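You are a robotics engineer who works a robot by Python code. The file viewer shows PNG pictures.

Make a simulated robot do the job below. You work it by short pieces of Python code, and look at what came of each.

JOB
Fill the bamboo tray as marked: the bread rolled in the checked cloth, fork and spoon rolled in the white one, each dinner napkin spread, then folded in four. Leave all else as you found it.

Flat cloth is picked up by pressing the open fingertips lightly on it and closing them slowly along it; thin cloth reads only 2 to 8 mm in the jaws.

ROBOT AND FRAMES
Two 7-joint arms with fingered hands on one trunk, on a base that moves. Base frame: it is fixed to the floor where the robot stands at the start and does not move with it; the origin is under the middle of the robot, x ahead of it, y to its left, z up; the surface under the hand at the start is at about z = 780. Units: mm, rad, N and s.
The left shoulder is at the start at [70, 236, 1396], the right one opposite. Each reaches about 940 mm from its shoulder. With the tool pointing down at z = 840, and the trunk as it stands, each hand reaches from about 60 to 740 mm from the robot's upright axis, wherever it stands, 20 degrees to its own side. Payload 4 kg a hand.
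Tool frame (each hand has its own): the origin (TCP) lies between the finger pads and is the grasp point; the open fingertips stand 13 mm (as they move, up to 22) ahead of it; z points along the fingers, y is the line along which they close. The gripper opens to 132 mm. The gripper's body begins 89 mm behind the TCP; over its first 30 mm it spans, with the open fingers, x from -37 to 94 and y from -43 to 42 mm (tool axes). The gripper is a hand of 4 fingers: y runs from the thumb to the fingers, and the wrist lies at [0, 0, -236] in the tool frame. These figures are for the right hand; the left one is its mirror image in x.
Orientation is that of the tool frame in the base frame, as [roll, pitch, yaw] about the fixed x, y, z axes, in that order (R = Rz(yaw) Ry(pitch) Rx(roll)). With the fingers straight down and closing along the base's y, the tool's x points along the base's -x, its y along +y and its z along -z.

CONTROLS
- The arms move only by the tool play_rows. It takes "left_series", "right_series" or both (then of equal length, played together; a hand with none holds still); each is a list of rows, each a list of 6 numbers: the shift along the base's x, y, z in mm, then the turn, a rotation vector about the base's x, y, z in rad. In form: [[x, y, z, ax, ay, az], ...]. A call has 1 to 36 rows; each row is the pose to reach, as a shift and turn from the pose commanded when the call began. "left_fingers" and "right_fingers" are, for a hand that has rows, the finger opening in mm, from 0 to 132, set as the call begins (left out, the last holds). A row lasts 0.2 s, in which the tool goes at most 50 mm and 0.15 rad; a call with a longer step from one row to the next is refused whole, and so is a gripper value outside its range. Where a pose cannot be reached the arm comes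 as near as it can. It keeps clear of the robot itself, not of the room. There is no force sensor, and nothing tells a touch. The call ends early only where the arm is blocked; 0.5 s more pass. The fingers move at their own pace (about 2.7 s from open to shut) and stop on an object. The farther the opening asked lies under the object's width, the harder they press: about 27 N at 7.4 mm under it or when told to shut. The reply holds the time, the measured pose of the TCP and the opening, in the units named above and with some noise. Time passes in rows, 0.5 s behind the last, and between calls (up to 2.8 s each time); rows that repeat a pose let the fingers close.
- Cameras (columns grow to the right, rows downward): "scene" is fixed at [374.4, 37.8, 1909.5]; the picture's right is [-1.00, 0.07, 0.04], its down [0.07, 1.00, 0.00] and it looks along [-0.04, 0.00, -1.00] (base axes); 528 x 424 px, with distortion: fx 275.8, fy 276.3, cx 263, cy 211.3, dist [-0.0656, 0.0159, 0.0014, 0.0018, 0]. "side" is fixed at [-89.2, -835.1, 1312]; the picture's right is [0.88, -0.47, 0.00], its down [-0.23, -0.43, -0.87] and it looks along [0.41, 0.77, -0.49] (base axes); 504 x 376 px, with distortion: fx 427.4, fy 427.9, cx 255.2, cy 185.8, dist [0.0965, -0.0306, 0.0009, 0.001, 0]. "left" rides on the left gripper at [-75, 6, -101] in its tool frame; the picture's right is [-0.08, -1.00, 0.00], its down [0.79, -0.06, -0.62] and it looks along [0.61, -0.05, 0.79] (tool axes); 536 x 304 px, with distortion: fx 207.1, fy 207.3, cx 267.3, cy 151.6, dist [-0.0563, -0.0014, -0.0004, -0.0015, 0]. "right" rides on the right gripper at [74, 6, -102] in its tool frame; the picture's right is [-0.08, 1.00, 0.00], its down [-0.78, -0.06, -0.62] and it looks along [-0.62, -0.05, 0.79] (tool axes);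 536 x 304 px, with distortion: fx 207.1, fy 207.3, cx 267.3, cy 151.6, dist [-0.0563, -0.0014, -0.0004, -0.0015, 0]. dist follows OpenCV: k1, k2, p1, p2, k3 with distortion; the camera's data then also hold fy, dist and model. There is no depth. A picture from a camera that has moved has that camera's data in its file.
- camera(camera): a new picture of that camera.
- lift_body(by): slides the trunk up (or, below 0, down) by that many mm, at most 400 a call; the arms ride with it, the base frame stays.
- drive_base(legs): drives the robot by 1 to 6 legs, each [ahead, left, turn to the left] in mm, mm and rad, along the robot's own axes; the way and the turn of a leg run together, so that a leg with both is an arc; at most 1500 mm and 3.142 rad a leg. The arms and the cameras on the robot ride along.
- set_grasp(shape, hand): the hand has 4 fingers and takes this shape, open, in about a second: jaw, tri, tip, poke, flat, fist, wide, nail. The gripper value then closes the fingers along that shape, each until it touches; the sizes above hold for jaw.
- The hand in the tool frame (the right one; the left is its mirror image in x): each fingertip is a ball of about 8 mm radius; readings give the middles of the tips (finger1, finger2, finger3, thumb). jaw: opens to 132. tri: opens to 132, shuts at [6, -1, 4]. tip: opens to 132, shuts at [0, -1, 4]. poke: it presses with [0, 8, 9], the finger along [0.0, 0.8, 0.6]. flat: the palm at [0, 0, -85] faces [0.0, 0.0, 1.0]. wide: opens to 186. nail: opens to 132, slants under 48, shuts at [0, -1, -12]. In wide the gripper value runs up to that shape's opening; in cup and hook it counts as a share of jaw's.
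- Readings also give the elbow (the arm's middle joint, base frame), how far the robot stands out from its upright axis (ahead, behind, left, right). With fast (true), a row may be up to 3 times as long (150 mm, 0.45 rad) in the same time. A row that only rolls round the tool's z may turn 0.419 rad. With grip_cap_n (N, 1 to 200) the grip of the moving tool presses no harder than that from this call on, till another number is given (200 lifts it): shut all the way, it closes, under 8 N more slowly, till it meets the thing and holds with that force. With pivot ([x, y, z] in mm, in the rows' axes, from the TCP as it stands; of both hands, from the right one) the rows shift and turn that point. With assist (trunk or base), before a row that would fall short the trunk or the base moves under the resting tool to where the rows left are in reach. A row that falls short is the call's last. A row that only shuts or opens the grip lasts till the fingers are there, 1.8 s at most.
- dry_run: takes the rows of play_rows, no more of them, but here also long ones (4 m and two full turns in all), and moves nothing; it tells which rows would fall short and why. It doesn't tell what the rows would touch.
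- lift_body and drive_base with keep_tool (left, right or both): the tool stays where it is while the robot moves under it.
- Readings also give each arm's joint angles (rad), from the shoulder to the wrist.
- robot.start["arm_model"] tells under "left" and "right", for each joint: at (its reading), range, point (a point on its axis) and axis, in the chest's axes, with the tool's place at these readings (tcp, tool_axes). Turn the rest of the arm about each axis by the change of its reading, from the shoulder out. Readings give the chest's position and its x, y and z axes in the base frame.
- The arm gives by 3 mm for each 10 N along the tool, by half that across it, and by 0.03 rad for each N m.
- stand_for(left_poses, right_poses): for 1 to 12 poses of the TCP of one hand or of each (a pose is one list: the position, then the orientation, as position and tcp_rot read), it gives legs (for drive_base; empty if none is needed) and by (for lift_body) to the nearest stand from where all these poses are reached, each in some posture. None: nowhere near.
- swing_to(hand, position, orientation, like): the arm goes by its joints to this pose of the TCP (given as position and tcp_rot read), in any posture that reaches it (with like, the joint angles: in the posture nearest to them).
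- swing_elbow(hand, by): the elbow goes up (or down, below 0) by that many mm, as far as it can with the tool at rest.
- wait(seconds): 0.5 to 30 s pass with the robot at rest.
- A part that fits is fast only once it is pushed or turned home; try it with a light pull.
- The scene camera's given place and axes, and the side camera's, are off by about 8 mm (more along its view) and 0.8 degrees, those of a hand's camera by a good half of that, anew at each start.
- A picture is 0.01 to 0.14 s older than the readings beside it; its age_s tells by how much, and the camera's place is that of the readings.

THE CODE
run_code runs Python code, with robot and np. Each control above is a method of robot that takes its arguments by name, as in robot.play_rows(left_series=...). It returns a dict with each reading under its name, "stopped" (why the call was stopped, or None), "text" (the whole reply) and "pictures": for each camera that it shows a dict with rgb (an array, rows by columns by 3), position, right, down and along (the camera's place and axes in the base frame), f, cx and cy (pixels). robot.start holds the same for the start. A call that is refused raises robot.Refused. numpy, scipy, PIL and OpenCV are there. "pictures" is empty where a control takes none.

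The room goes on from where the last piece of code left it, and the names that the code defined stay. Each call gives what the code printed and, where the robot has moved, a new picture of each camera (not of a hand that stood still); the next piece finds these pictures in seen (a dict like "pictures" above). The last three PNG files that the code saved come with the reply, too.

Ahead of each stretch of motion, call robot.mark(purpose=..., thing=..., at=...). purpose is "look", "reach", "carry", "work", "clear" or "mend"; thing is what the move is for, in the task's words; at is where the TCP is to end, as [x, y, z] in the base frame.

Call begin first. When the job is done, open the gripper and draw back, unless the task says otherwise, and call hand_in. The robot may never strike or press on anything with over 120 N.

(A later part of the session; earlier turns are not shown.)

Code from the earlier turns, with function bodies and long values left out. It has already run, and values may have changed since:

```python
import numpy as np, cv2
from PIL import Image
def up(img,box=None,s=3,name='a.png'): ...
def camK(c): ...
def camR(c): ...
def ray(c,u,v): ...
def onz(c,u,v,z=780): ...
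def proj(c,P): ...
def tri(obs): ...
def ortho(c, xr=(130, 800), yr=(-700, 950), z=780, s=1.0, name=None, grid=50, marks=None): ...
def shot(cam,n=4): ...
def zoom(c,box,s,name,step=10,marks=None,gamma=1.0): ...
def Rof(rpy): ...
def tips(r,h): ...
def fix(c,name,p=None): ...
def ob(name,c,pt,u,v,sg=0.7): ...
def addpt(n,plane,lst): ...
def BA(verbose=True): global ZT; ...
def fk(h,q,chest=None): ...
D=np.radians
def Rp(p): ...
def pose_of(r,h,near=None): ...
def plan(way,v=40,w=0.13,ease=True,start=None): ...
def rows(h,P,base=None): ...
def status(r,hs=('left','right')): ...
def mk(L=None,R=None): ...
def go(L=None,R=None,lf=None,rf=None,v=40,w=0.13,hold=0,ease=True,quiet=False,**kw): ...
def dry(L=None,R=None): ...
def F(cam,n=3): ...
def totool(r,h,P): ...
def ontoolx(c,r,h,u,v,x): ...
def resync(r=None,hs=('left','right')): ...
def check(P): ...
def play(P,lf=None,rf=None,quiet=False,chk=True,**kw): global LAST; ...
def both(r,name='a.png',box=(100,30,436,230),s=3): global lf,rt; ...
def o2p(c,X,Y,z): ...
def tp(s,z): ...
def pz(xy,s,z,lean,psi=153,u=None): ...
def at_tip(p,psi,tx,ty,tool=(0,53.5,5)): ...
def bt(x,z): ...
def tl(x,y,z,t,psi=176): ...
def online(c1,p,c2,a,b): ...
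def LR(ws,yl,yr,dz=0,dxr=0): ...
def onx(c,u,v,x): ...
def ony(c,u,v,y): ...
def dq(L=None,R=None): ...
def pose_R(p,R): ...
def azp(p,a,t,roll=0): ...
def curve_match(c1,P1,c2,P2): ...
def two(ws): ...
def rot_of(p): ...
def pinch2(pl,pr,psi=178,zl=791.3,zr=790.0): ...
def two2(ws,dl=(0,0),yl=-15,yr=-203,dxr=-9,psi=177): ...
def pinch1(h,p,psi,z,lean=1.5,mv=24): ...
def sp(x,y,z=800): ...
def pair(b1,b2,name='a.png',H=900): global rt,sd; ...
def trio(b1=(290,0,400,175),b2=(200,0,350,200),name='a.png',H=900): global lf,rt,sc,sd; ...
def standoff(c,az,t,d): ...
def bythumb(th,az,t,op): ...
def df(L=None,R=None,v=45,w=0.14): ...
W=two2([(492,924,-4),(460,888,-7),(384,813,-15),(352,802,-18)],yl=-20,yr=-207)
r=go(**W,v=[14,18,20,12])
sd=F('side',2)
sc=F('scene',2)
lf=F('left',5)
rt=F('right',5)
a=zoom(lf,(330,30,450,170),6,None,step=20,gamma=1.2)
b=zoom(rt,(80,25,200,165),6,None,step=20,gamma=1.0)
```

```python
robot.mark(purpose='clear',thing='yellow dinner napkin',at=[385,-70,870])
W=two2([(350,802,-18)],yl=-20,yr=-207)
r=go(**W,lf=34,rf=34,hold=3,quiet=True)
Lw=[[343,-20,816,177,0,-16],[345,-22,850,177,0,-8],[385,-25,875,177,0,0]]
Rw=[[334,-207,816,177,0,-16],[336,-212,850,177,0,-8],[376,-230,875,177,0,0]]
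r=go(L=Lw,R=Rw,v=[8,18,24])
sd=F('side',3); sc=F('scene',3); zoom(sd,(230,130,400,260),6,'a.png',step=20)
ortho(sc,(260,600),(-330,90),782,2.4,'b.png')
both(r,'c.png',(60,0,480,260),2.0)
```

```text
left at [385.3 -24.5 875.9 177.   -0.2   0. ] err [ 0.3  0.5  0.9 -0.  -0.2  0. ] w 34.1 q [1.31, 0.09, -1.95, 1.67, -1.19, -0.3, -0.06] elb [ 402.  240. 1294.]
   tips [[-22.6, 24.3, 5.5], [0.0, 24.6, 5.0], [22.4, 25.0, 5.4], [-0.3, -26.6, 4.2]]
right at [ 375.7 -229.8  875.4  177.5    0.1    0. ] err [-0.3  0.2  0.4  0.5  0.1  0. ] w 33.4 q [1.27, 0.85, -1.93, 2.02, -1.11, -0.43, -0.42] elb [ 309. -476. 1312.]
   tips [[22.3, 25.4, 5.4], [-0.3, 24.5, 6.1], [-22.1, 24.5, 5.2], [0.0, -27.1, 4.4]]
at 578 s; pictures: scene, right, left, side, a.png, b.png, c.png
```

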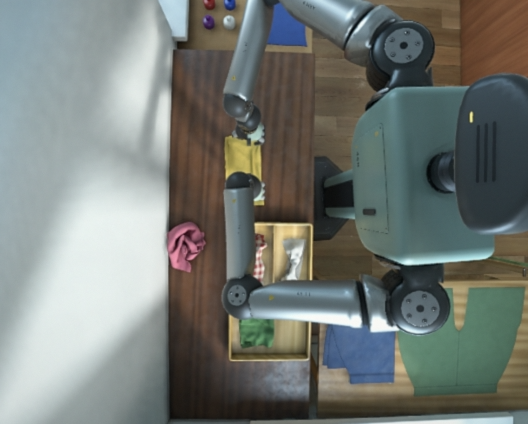

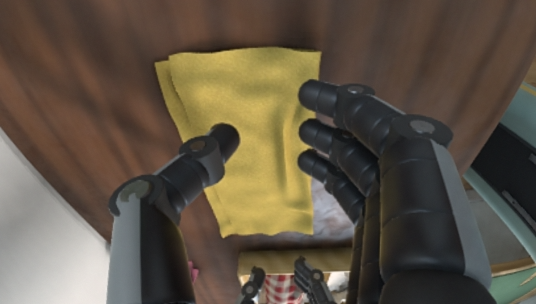

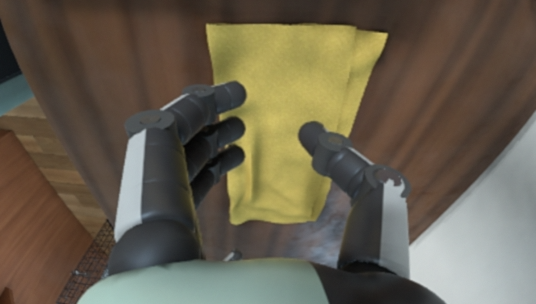

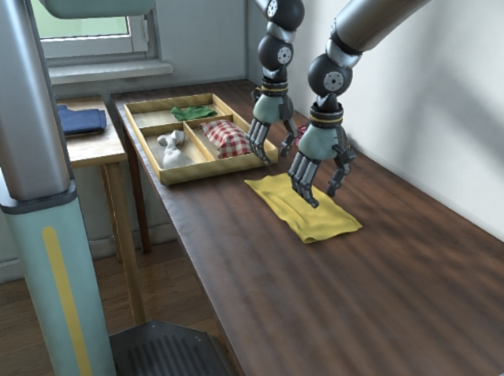

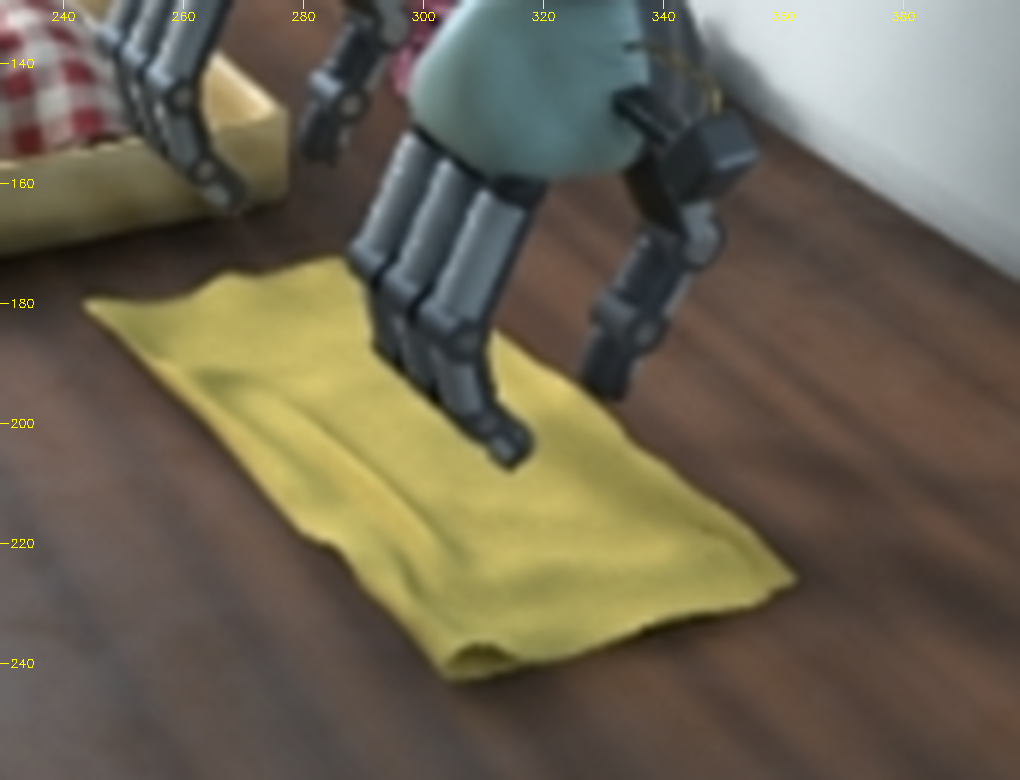

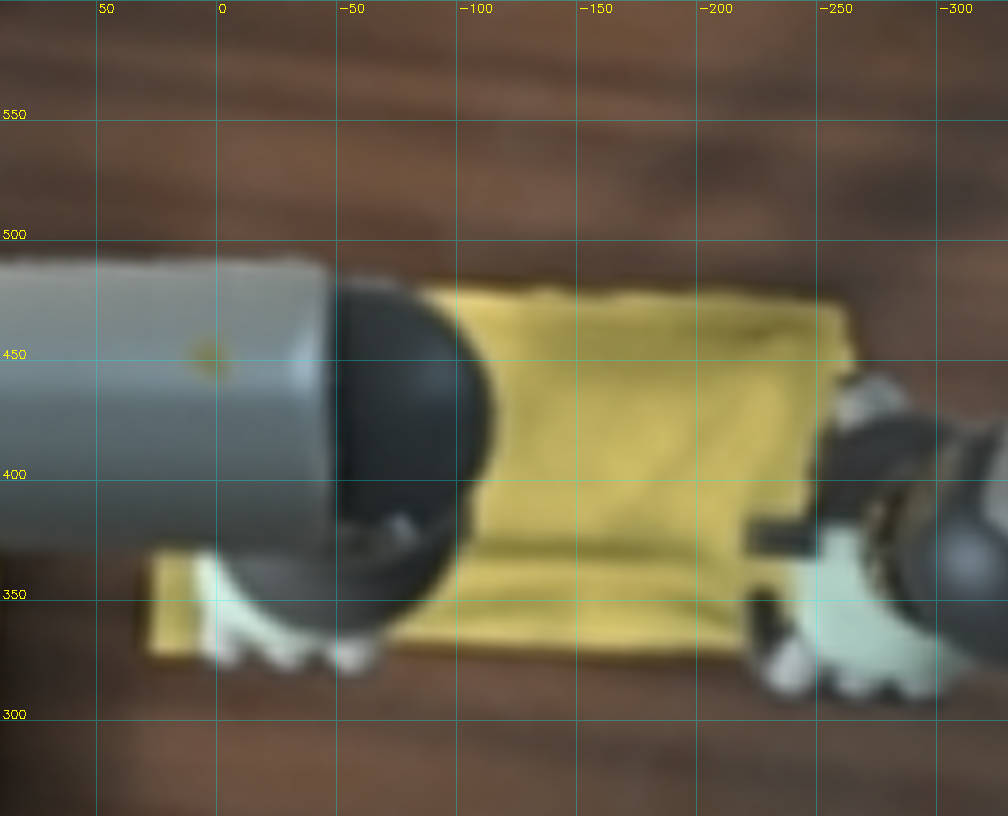

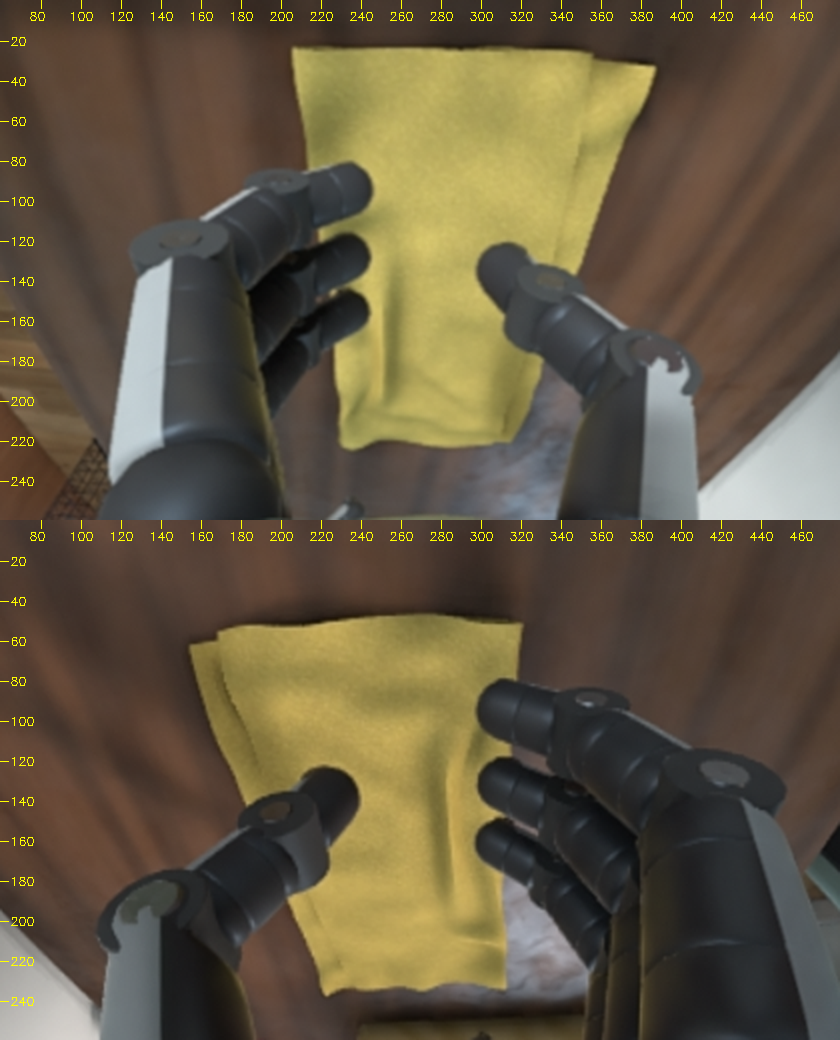

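```python
lf1=lf; rt1=rt
for nm,c,p,z in [('L bot',lf,(387,32),783),('L top',lf,(356,26),786),('L fold',lf,(205.5,23),783),('R bot',rt,(154,62),782),('R top',rt,(168,55),785),('R fold',rt,(320,51),784)]:
    print(nm,np.round(onz(c,*p,z)))
print('L top hem',[np.round(onz(lf,*p,785))[:2].tolist() for p in [(350,65),(344,100),(340,125)]])
print('L bot hem',[np.round(onz(lf,*p,782))[:2].tolist() for p in [(372,68),(361,100),(350,133)]])
print('R top hem',[np.round(onz(rt,*p,785))[:2].tolist() for p in [(172,82),(184,108),(192,130)]])
print('R bot hem',[np.round(onz(rt,*p,782))[:2].tolist() for p in [(162,90),(171,113),(182,138)]])
```

```text
L bot [486.  27. 783.]
L top [456.  30. 786.]
L fold [329.  27. 783.]
R bot [ 472. -261.  782.]
R top [ 456. -265.  785.]
R fold [ 325. -251.  784.]
L top hem [[459.0, -3.0], [462.0, -38.0], [465.0, -67.0]]
L bot hem [[482.0, -5.0], [481.0, -38.0], [481.0, -79.0]]
R top hem [[461.0, -242.0], [460.0, -215.0], [461.0, -188.0]]
R bot hem [[476.0, -235.0], [477.0, -210.0], [477.0, -178.0]]
at 578 s; pictures: none, as the robot has not moved
```

```python
print('left end',[np.round(onz(lf,*p,z))[:2].tolist() for p,z in [((240,23),785),((280,24),786),((320,25),786)]])
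print('right end',[np.round(onz(rt,*p,z))[:2].tolist() for p,z in [((200,52),785),((240,49),786),((270,46),788),((300,50),790)]])
for nm,hd in [('268',268),('88',88)]:
    a=[[395,-80,860,(177+hd)/2,0,0],[399,-117,800,hd,0,0],[399,-117,960,hd,0,0]]
    if hd==268:
        b=[[340,150,1020,267,10,0],[270,450,1010,266,25,0],[263,625,960,266,35,0],[262,625,925,266,35,0],[259,560,850,266,32,0],[256,510,808,266,22,0]]
        c=[[330,150,1020,300,0,10],[230,420,1010,345,0,25],[200,555,960,356,0,35],[200,555,925,356,0,35],[265,550,850,356,0,32],[322,546,812,356,0,22]]
        print(nm,'side',df(L=a+b)); print(nm,'far',df(L=a+c))
    else:
        b=[[340,150,1020,87,-10,0],[270,400,1010,86,-22,0],[255,470,960,86,-25,0],[255,470,925,86,-25,0],[259,540,850,86,-25,0],[262,590,808,86,-20,0]]
        print(nm,'side',df(L=a+b))
```

```text
left end [[358.0, 28.0], [391.0, 28.0], [425.0, 29.0]]
right end [[427.0, -263.0], [393.0, -261.0], [367.0, -260.0], [343.0, -255.0]]
268 side (47, 'left hand would fall short: row 25, 26, 28, 29, 30, 31, 32 (row 25: joint 4, 5 at its end (1 is at the shoulder); short by 36.0 mm and 0.035 rad; another posture of the arm reaches the last pose; with')
268 far (45, 'left hand would fall short: row 29, 30, 31 (row 29: joint 3, 5 at its end (1 is at the shoulder); short by 37.0 mm and 0.07 rad; another posture of the arm reaches the last pose; with assist the robot')
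88 side (43, 'left hand would fall short: row 35, 36 (row 35: joint 1, 7 at its end (1 is at the shoulder); short by 23.0 mm and 0.017 rad; another posture of the arm reaches the last pose; with assist the robot lo')
at 578 s; pictures: scene, side
```

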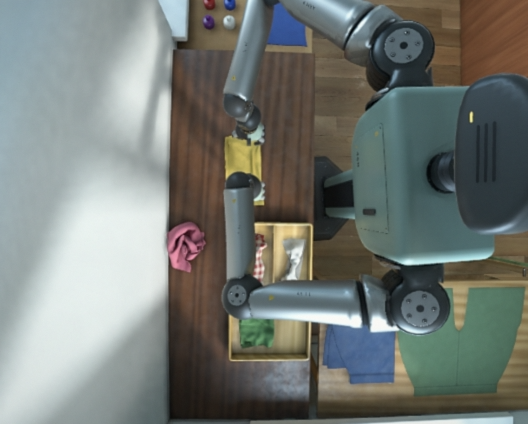

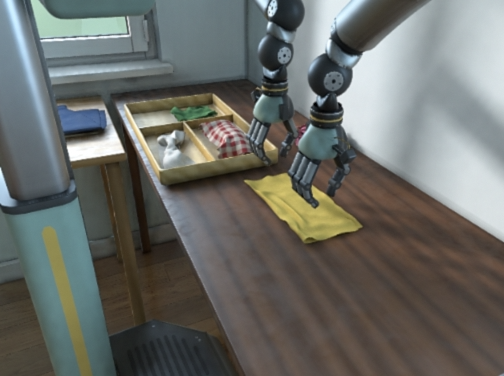

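```python
a=[[399,-117,800,268,0,0],[399,-117,960,268,0,0]]
for t in (20,28,35):
    b=[[400,150,1010,267,-8,0],[370,450,1005,266,0,0],[290,600,985,266,t*.6,0],[263,625,950,266,t,0],[262,625,925,266,t,0],[259,560,850,266,t,0],[256,510,808,266,22,0]]
    c=[[400,150,1010,285,-10,3],[320,450,1005,330,-10,14],[225,550,975,352,-3,t*.8],[200,555,925,356,0,t],[265,550,850,356,0,t],[322,546,812,356,0,22]]
    print(t,'side',df(L=a+b)); print(t,'far',df(L=a+c))
```

```text
20 side ('OK', 61)
20 far (60, 'left hand would fall short: row 30, 31, 32 (row 30: joint 3, 5 at its end (1 is at the shoulder); short by 55.0 mm and 0.175 rad; another posture of the arm reaches the last pose; with assist the robo')
28 side ('OK', 62)
28 far (60, 'left hand would fall short: row 30, 31 (row 30: joint 3, 5 at its end (1 is at the shoulder); short by 47.0 mm and 0.157 rad; another posture of the arm reaches the last pose; with assist the robot lo')
35 side ('OK', 63)
35 far (60, 'left hand would fall short: row 30, 31 (row 30: joint 3, 5 at its end (1 is at the shoulder); short by 46.0 mm and 0.175 rad; another posture of the arm reaches the last pose; with assist the robot lo')
at 578 s; pictures: scene, side
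```

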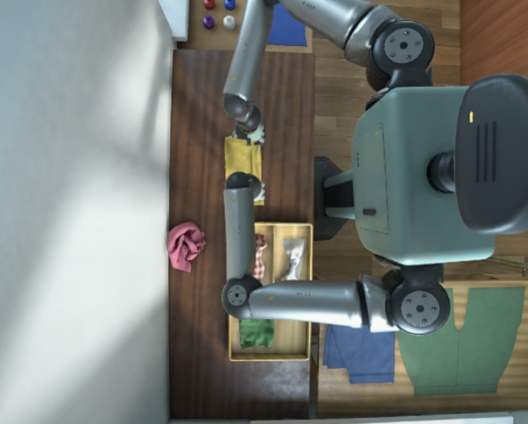

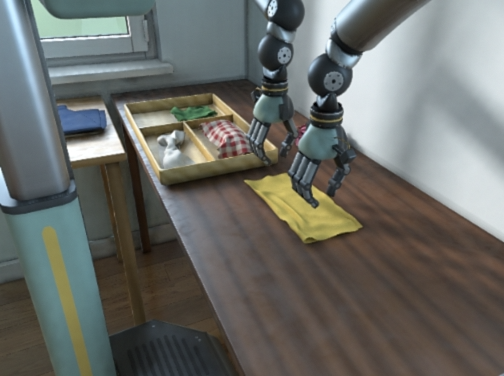

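```python
robot.mark(purpose='reach',thing='yellow dinner napkin (second fold)',at=[399,-119,793])
u=-np.array([np.cos(D(268)),np.sin(D(268))])
Lw=[[392,-75,862,222,0,0],[399,-119,812,268,-1.3,0]]; Rw=[[400,-330,905,178,20,0],[420,-400,935,180,36,0]]
print(df(L=Lw,R=Rw))
r=go(L=Lw,R=Rw,v=30,w=0.145,lf=56,rf=40)
lf=F('left',3); zoom(lf,(0,0,536,304),2,'a.png',step=40)
```

```text
('OK', 12)
left at [ 399.1 -120.   811.7  268.2   -0.9    0.2] err [ 0.1 -1.  -0.3  0.2  0.4  0.2] w 55.2 q [1.04, -0.15, -1.78, 1.14, -1.21, -0.41, 1.23] elb [ 360.  151. 1221.]
   tips [[-23.3, 35.6, 5.6], [-0.6, 36.0, 5.0], [22.7, 35.5, 4.5], [-0.8, -36.6, 4.9]]
right at [ 417.9 -400.2  934.2  179.9   35.9   -0.1] err [-2.1 -0.2 -0.8 -0.1 -0.1 -0.1] w 38.8 q [1.31, 1.35, -1.88, 1.56, -0.85, 0.55, -1.32] elb [ 169. -568. 1360.]
   tips [[23.3, 27.8, 5.1], [-0.3, 28.4, 4.9], [-22.7, 28.5, 5.4], [0.1, -29.1, 4.3]]
at 581 s; pictures: scene, right, left, side, a.png
```

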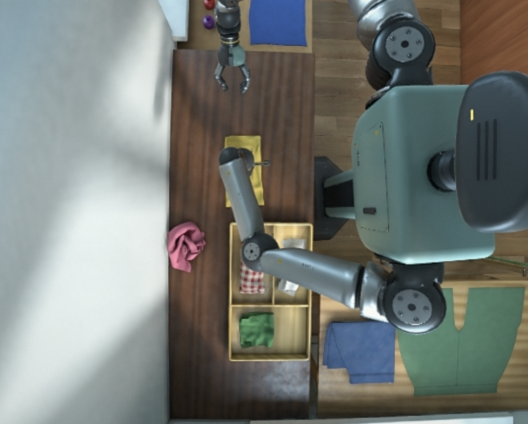

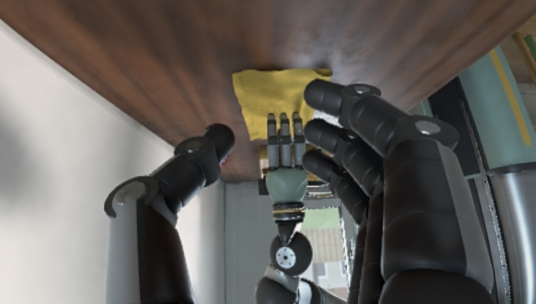

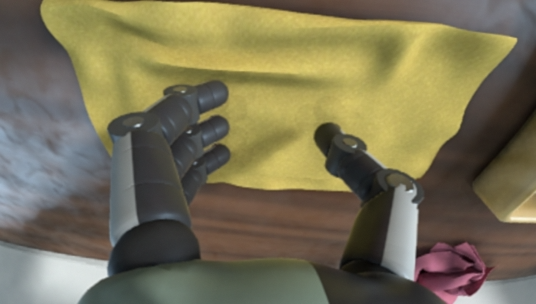

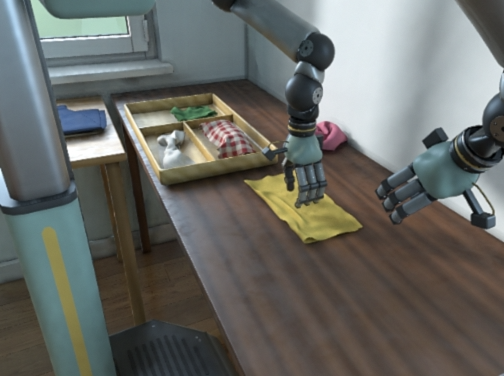

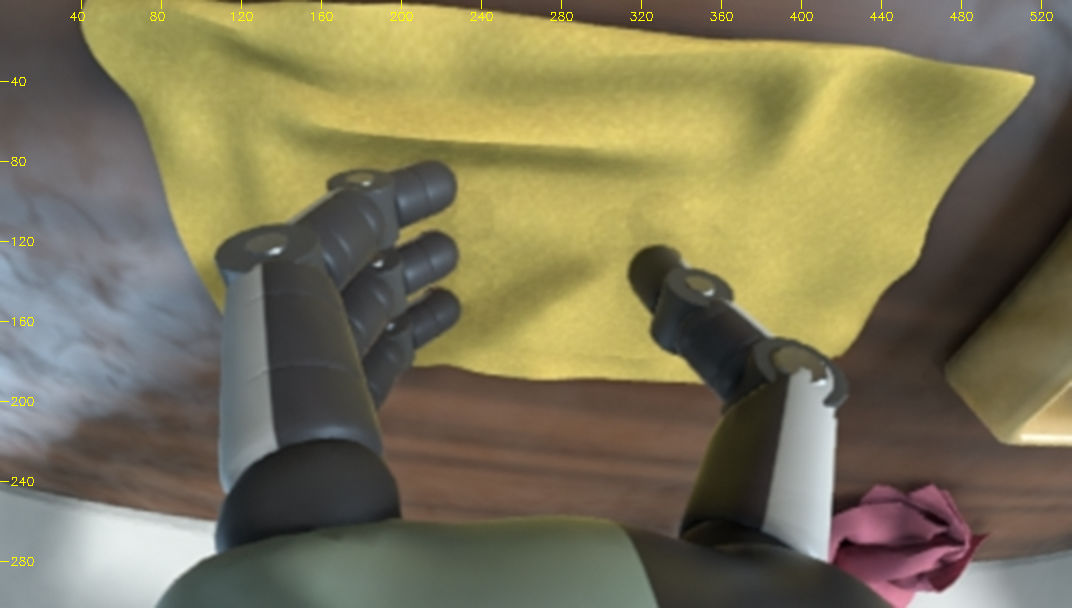

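```python
print([np.round(onz(lf,*p,785))[:2].tolist() for p in [(84,100),(98,135),(465,108),(455,132)]])
r=pinch1('left',(399,-118),268,793.0,lean=1.0,mv=25)
lf=F('left',3); sd=F('side',3); zoom(lf,(0,0,536,304),2,'a.png',step=40); zoom(sd,(230,150,400,260),6,'b.png',step=20)
```

```text
[[394.0, -259.0], [425.0, -261.0], [382.0, 24.0], [403.0, 29.0]]
[[ 373.8 -153.6  789.2]
 [ 396.4 -154.8  789.8]
 [ 419.7 -155.2  790.2]
 [ 399.9  -80.9  789.7]]
left at [401.1 -95.6 794.5 267.9  -1.2   0.4] err [ 1.2 -2.6  1.5 -0.1 -0.2  0.4] w 4.0 q [1.02, -0.09, -1.8, 1.18, -1.17, -0.42, 1.2] elb [ 360.  174. 1215.]
   tips [[-22.7, 6.4, 4.7], [0.3, 9.6, 6.1], [23.1, 7.7, 5.0], [0.1, -12.8, 3.0]]
[[ 378.2 -101.3  790.1]
 [ 401.  -105.3  788.6]
 [ 423.9 -104.2  789.5]
 [ 401.6  -82.9  791.2]]
at 586 s; pictures: scene, left, side, a.png, b.png
```

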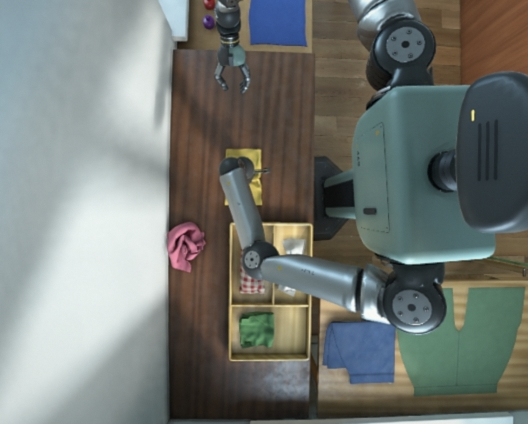

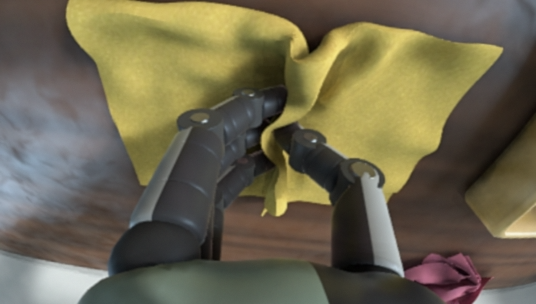

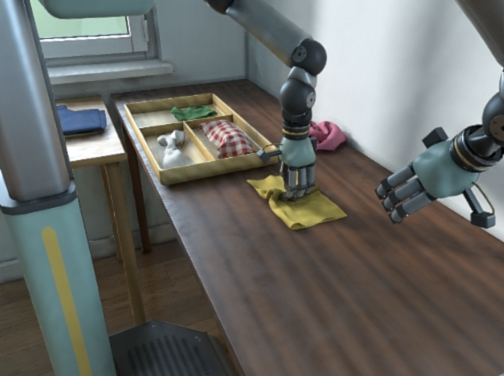

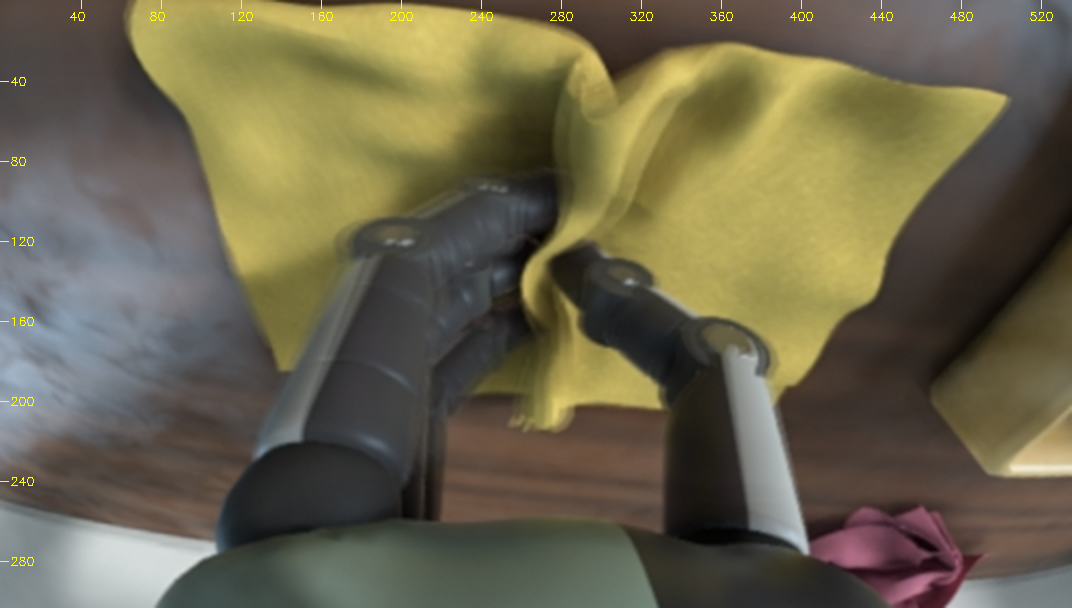

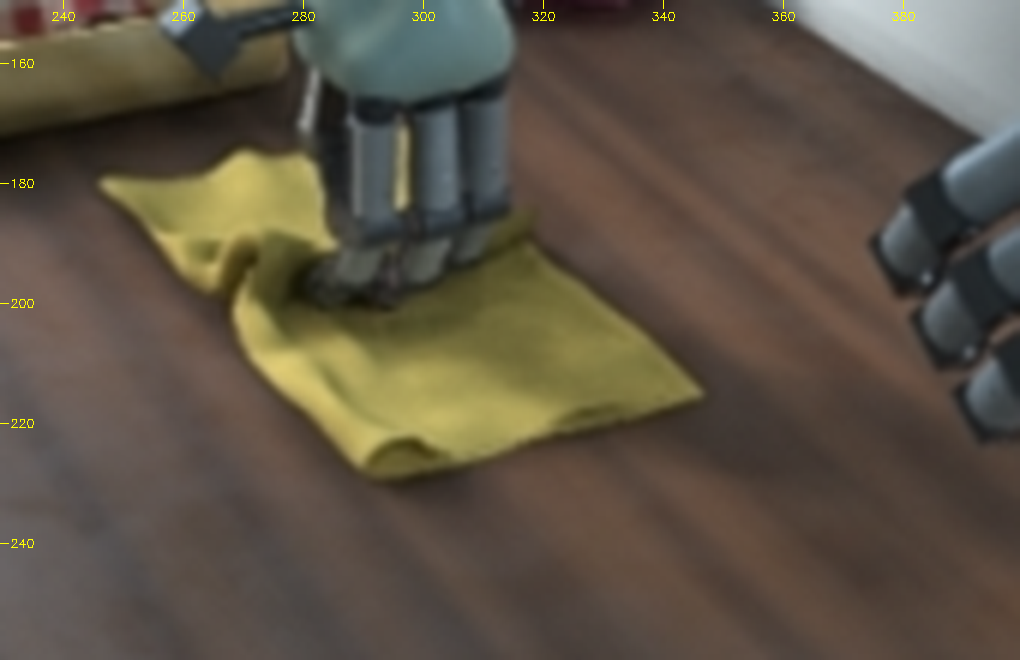

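```python
lf=F('left',2)
e=[np.round(onz(lf,*p,785))[:2].tolist() for p in [(108,100),(118,135),(452,115),(441,142)]]; print(e)
if abs((e[0][1]+e[1][1]+e[2][1]+e[3][1])/4+95)<7:
    robot.mark(purpose='work',thing='yellow dinner napkin (second fold)',at=[400,-95,960])
    r=go(L=[[400,-94,830,268,-1,0],[400,-94,960,268,0,0]],v=[12,20],grip_cap_n=8)
    sd=F('side',1); rt=F('right',1); zoom(sd,(230,80,370,220),6,'b.png',step=20); zoom(rt,(180,100,380,304),4,'a.png',step=20)
```

```text
[[387.0, -203.0], [414.0, -207.0], [383.0, 24.0], [405.0, 28.0]]
left at [401.5 -93.6 961.1 267.9   0.1  -0. ] err [ 1.5  0.4  1.1 -0.1  0.1 -0. ] w 0.1 q [1.52, -0.09, -1.9, 1.62, -1.25, -0.07, 1.67] elb [ 414.  177. 1364.]
   tips [[-21.7, -4.0, 3.3], [0.2, 9.3, 6.8], [22.4, -0.7, 2.9], [-0.4, -8.9, 4.5]]
at 590 s; pictures: scene, left, side, b.png, a.png
```

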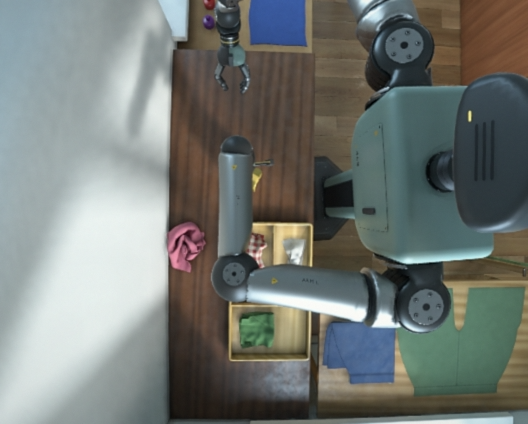

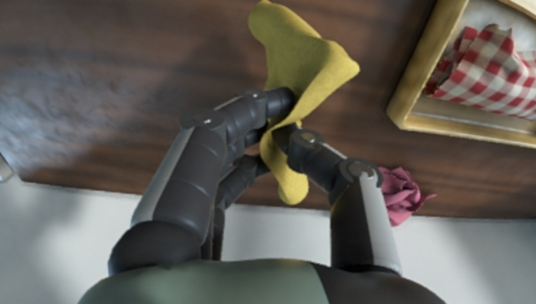

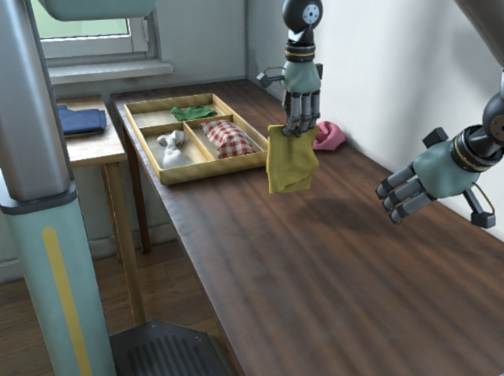

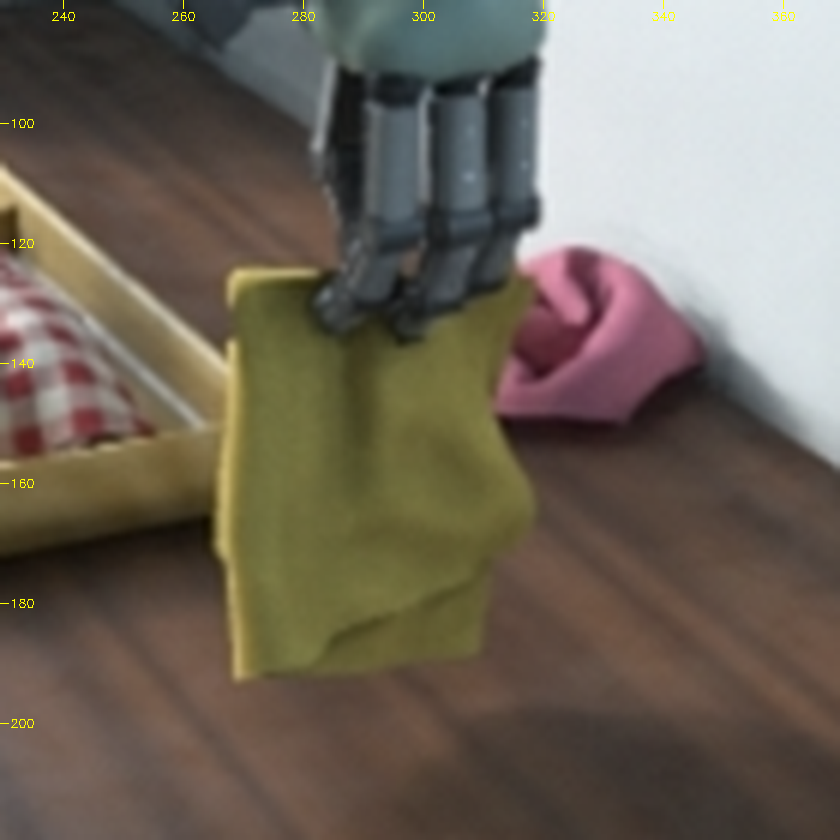

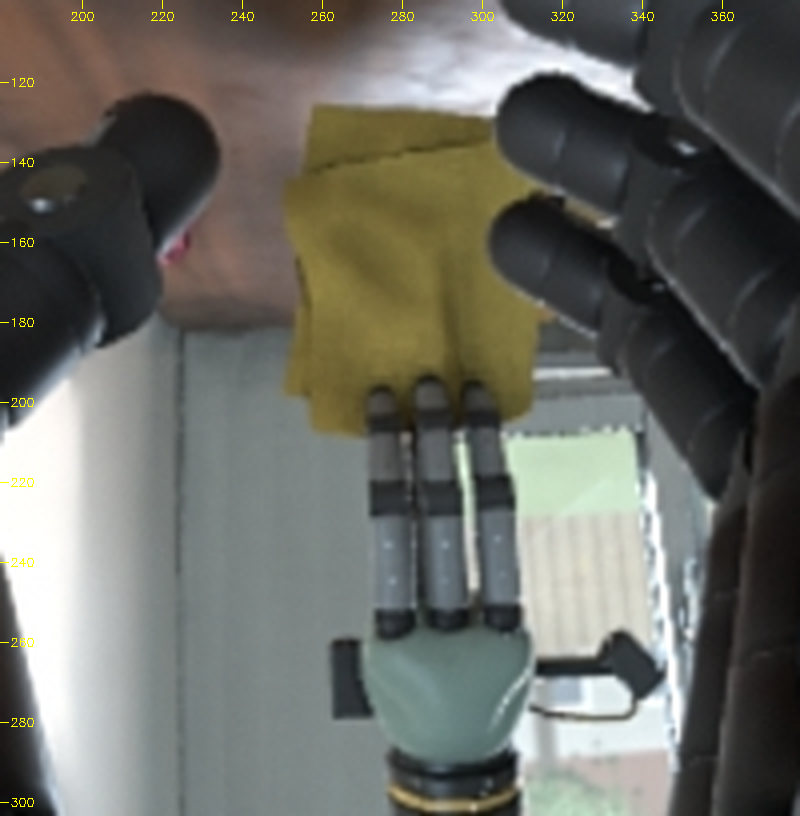

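```python
sd=F('side',3); rt=F('right',3); lf=F('left',3); sc=F('scene',3)
a=zoom(sd,(258,115,328,200),10,None,step=10,gamma=0.75); b=zoom(rt,(240,118,325,215),8.76,None,step=10,gamma=0.75)
h=min(a.shape[0],b.shape[0]); Image.fromarray(np.hstack([a[:h],b[:h]])).save('a.png')
zoom(lf,(220,0,380,220),4.2,'b.png',step=20)
print(curve_match(rt,[(300,134),(285,137),(270,140),(257,143),(250,145)],sd,[(282,189),(285,185),(295,181),(305,177),(311,173),(317,169),(319,164)]))
print(tri([(rt,258,126),(sd,309.5,188.5)]))
```

```text
[(array([ 363., -105.,  825.]), 0.1), (array([394., -88., 823.]), 0.2), (array([427., -88., 827.]), 0.1), (array([456., -81., 830.]), 0.1), (array([472., -77., 832.]), 0.1)]
(array([451.8, -89.3, 793.8]), [0.0977735147190755, 0.0977735147191138])
at 590 s; pictures: a.png, b.png
```

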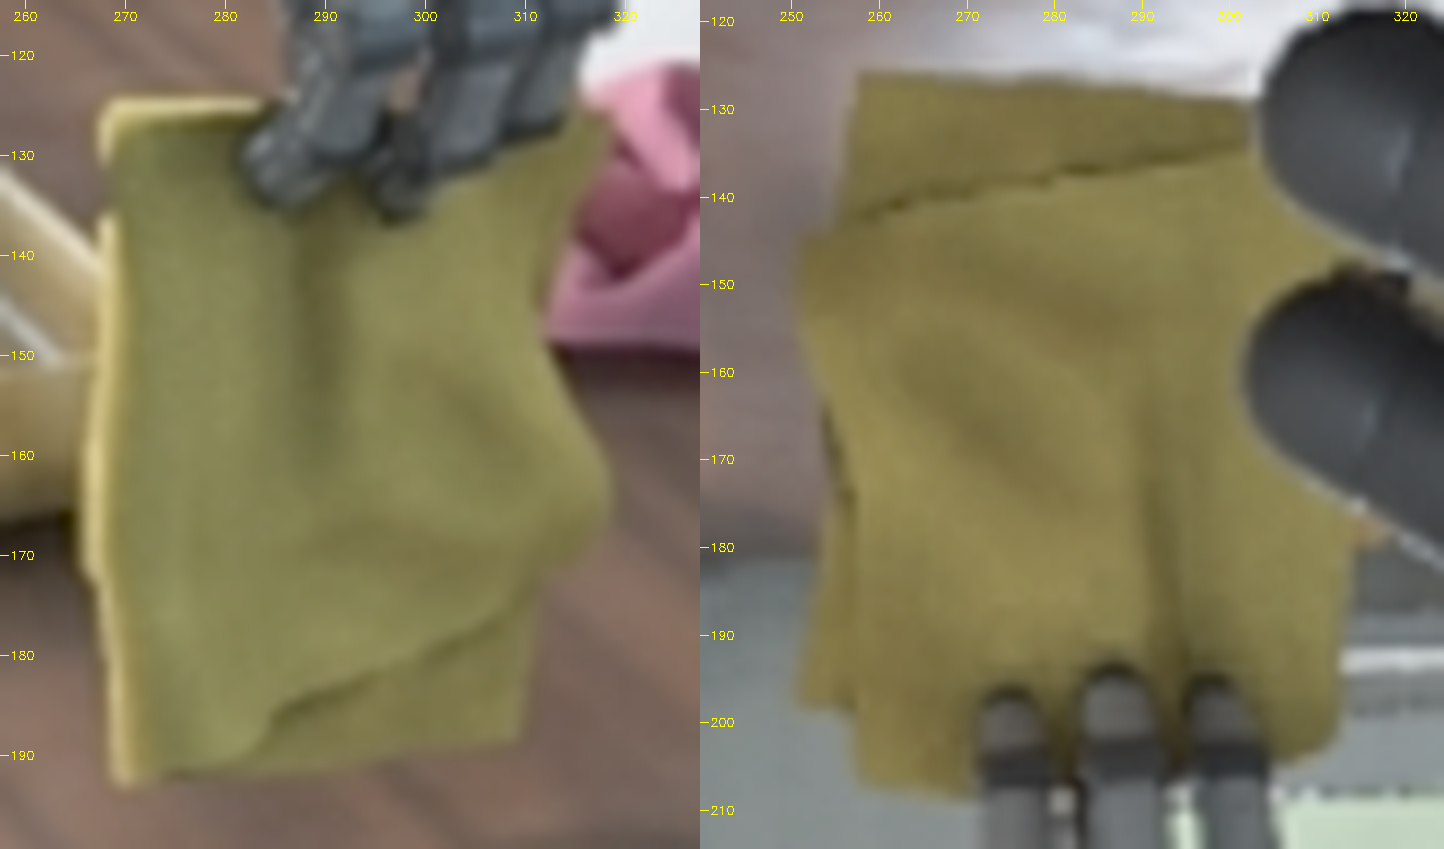

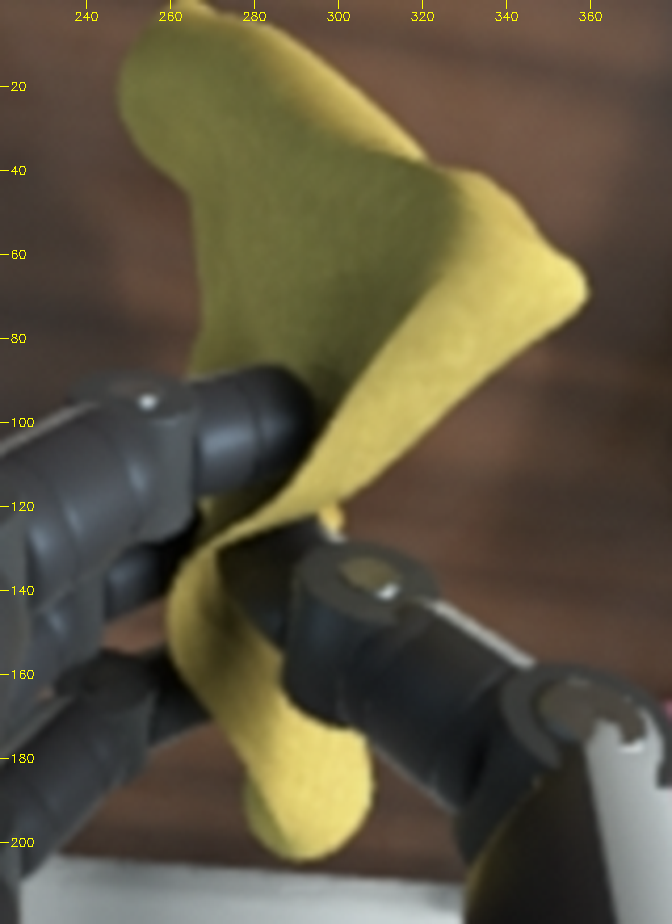

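```python
for nm,a,b in [('outer crest far',(258,207),(315.5,122)),('inner crest far',(250,198),(319,127)),('near crest',(311,202),(268,125)),('outer far corner',(250.5,145),(317,168)),('low far corner',(258,126),(309.5,188.5))]:
    p,e=tri([(rt,*a),(sd,*b)]); print(nm,np.round(p),np.round(e,1),'left px',np.round(proj(lf,p[None])[0]))
print('near crest',tri([(lf,358,68),(sd,268,125)]))
print('low hem',curve_match(rt,[(270,126.5),(285,127.5),(302,129)],sd,[(309.5,188.5),(295,190.5),(282,191.5),(270,192.5)]))
print('near corner',np.round(onx(sd,270,192.5,330)),np.round(onx(sd,270,192.5,345)))
zoom(sc,(235,150,285,205),14,'a.png',step=10)
```

```text
outer crest far [457. -88. 966.] [1.3 1.3] left px [274. 199.]
inner crest far [474. -80. 947.] [0.9 0.9] left px [282. 195.]
near crest [349. -58. 964.] [3. 3.] left px [351.  55.]
outer far corner [472. -85. 839.] [4. 4.] left px [273. 129.]
low far corner [452. -89. 794.] [0.1 0.1] left px [271. 100.]
near crest (array([354.7, -52.4, 964.1]), [0.6850475410199766, 0.6850475410199578])
low hem [(array([425., -86., 795.]), 0.1), (array([392., -77., 797.]), 0.0), (array([354., -71., 800.]), 0.0)]
near corner [ 330. -108.  826.] [345. -82. 808.]
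at 590 s; pictures: a.png
```

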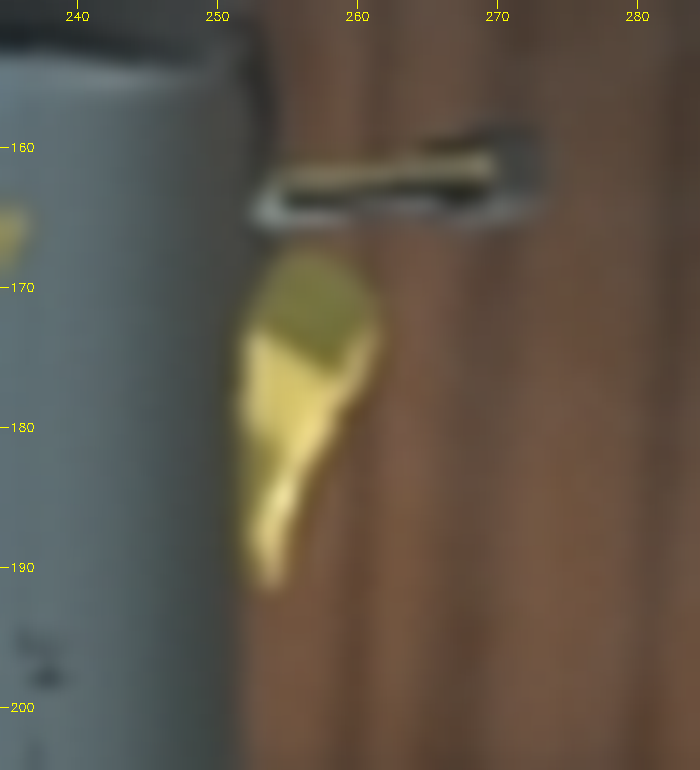

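```python
robot.mark(purpose='mend',thing='yellow dinner napkin (second fold off centre)',at=[400,-125,796])
r=go(L=[[400,-102,944,268,0,0],[399,-150,920,268,0,0]],v=14)
sd=F('side',1); rt=F('right',1); lf=F('left',1); zoom(sd,(240,110,380,230),7,'b.png',step=20,gamma=0.8); zoom(lf,(200,0,400,220),4,'a.png',step=20)
```

```text
left at [ 398.7 -151.3  919.8  267.9    0.2    0.1] err [-0.3 -1.3 -0.2 -0.1  0.2  0.1] w 0.1 q [1.43, -0.27, -1.94, 1.35, -1.21, -0.07, 1.6] elb [ 394.  115. 1336.]
   tips [[-21.7, -4.0, 3.3], [0.2, 9.3, 6.8], [22.4, -0.7, 2.9], [-0.4, -8.9, 4.5]]
at 592 s; pictures: scene, left, side, b.png, a.png
```

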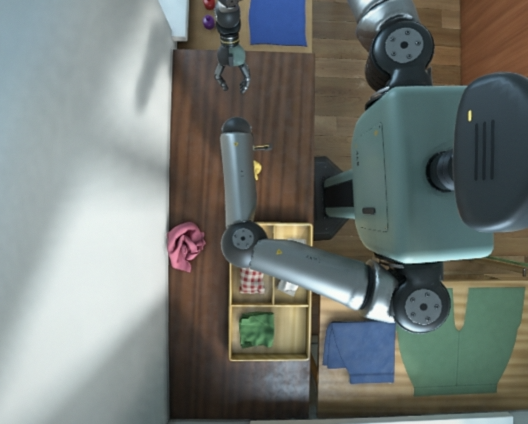

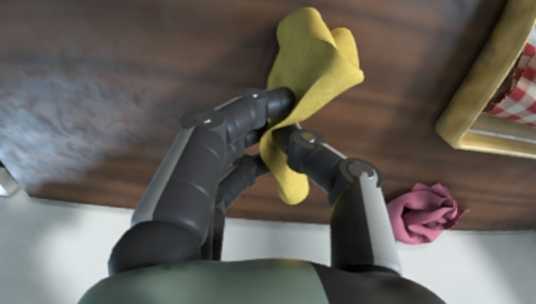

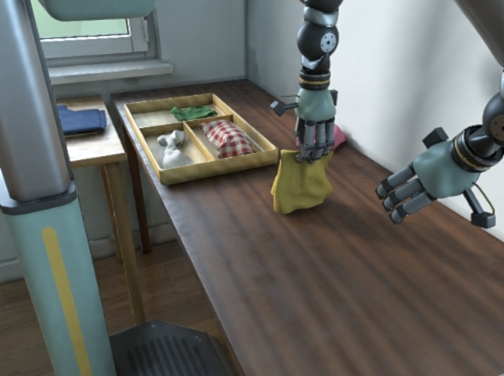

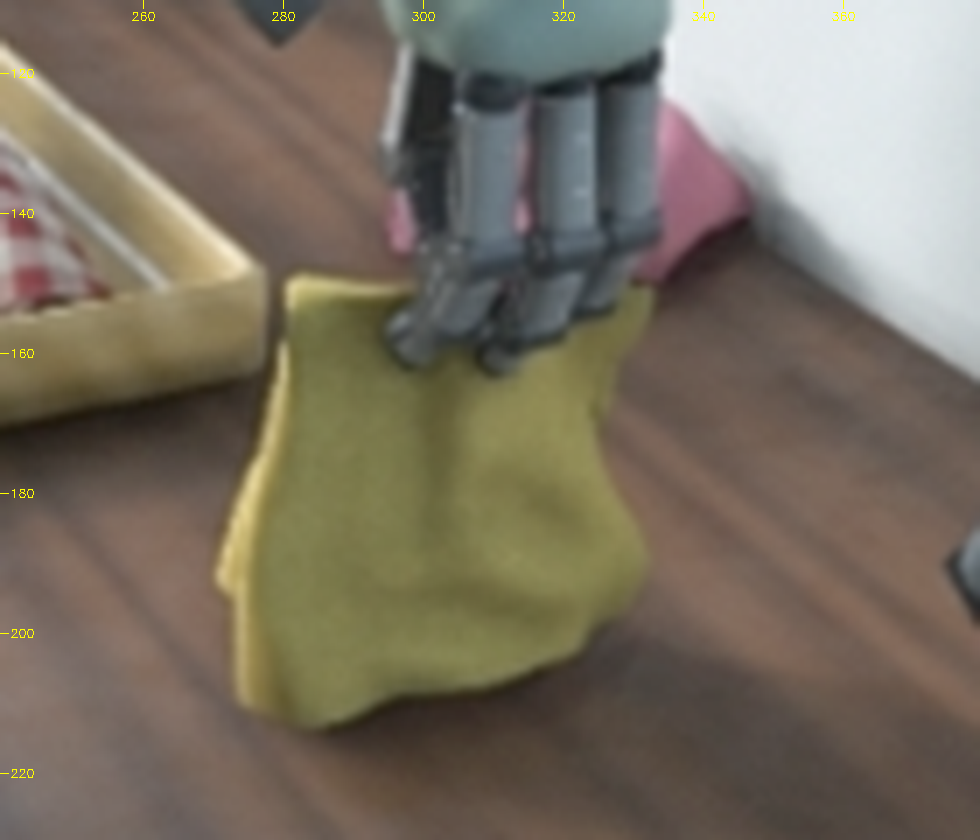

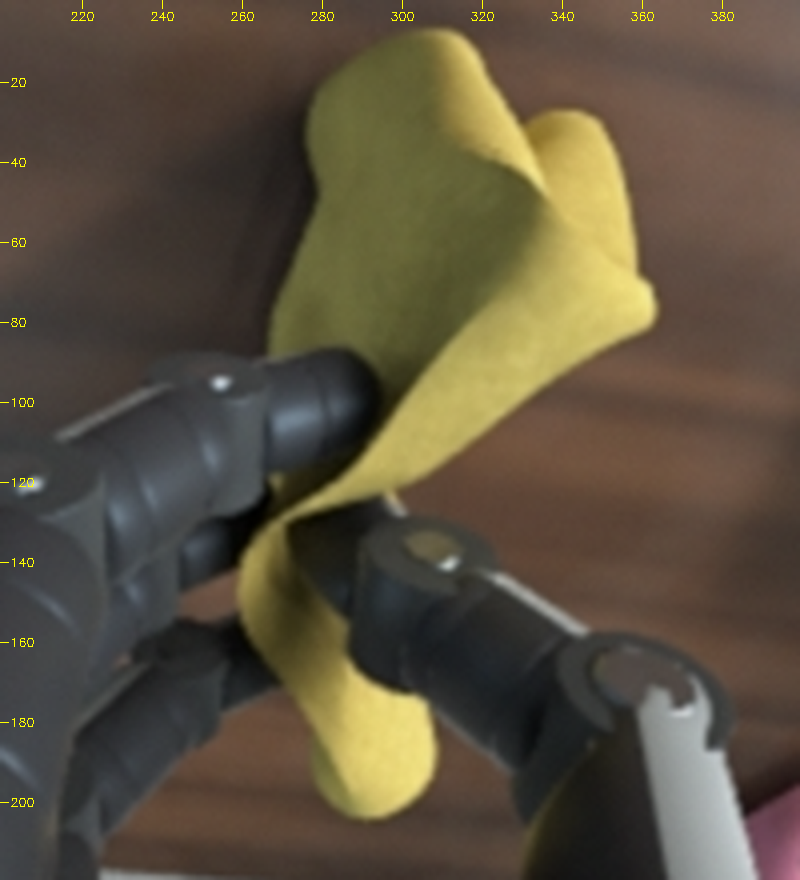

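```python
print(np.round(onz(sd,284,213,782)),np.round(onz(sd,274,209,782)),np.round(onz(lf,310,7,790)),np.round(onz(lf,345,27,785)))
r=go(L=[[400,-118,917,268,0,0],[401,-90,906,268,0,0],[401,-80,886,268,0,0]],v=12)
sd=F('side',1); rt=F('right',1); lf=F('left',1); zoom(sd,(230,110,370,230),7,'b.png',step=20,gamma=0.8); zoom(lf,(160,0,420,220),4,'a.png',step=20)
```

```text
[ 350. -138.  782.] [ 338. -113.  782.] [ 335. -116.  790.] [351. -75. 785.]
left at [400.5 -81.3 885.1 267.9   0.1  -0. ] err [-0.5 -1.3 -0.9 -0.1  0.1 -0. ] w 0.1 q [1.4, -0.09, -2.01, 1.51, -1.14, -0.15, 1.57] elb [ 407.  177. 1324.]
   tips [[-21.7, -4.0, 3.3], [0.2, 9.3, 6.8], [22.4, -0.7, 2.9], [-0.4, -8.9, 4.5]]
at 595 s; pictures: scene, left, side, b.png, a.png
```

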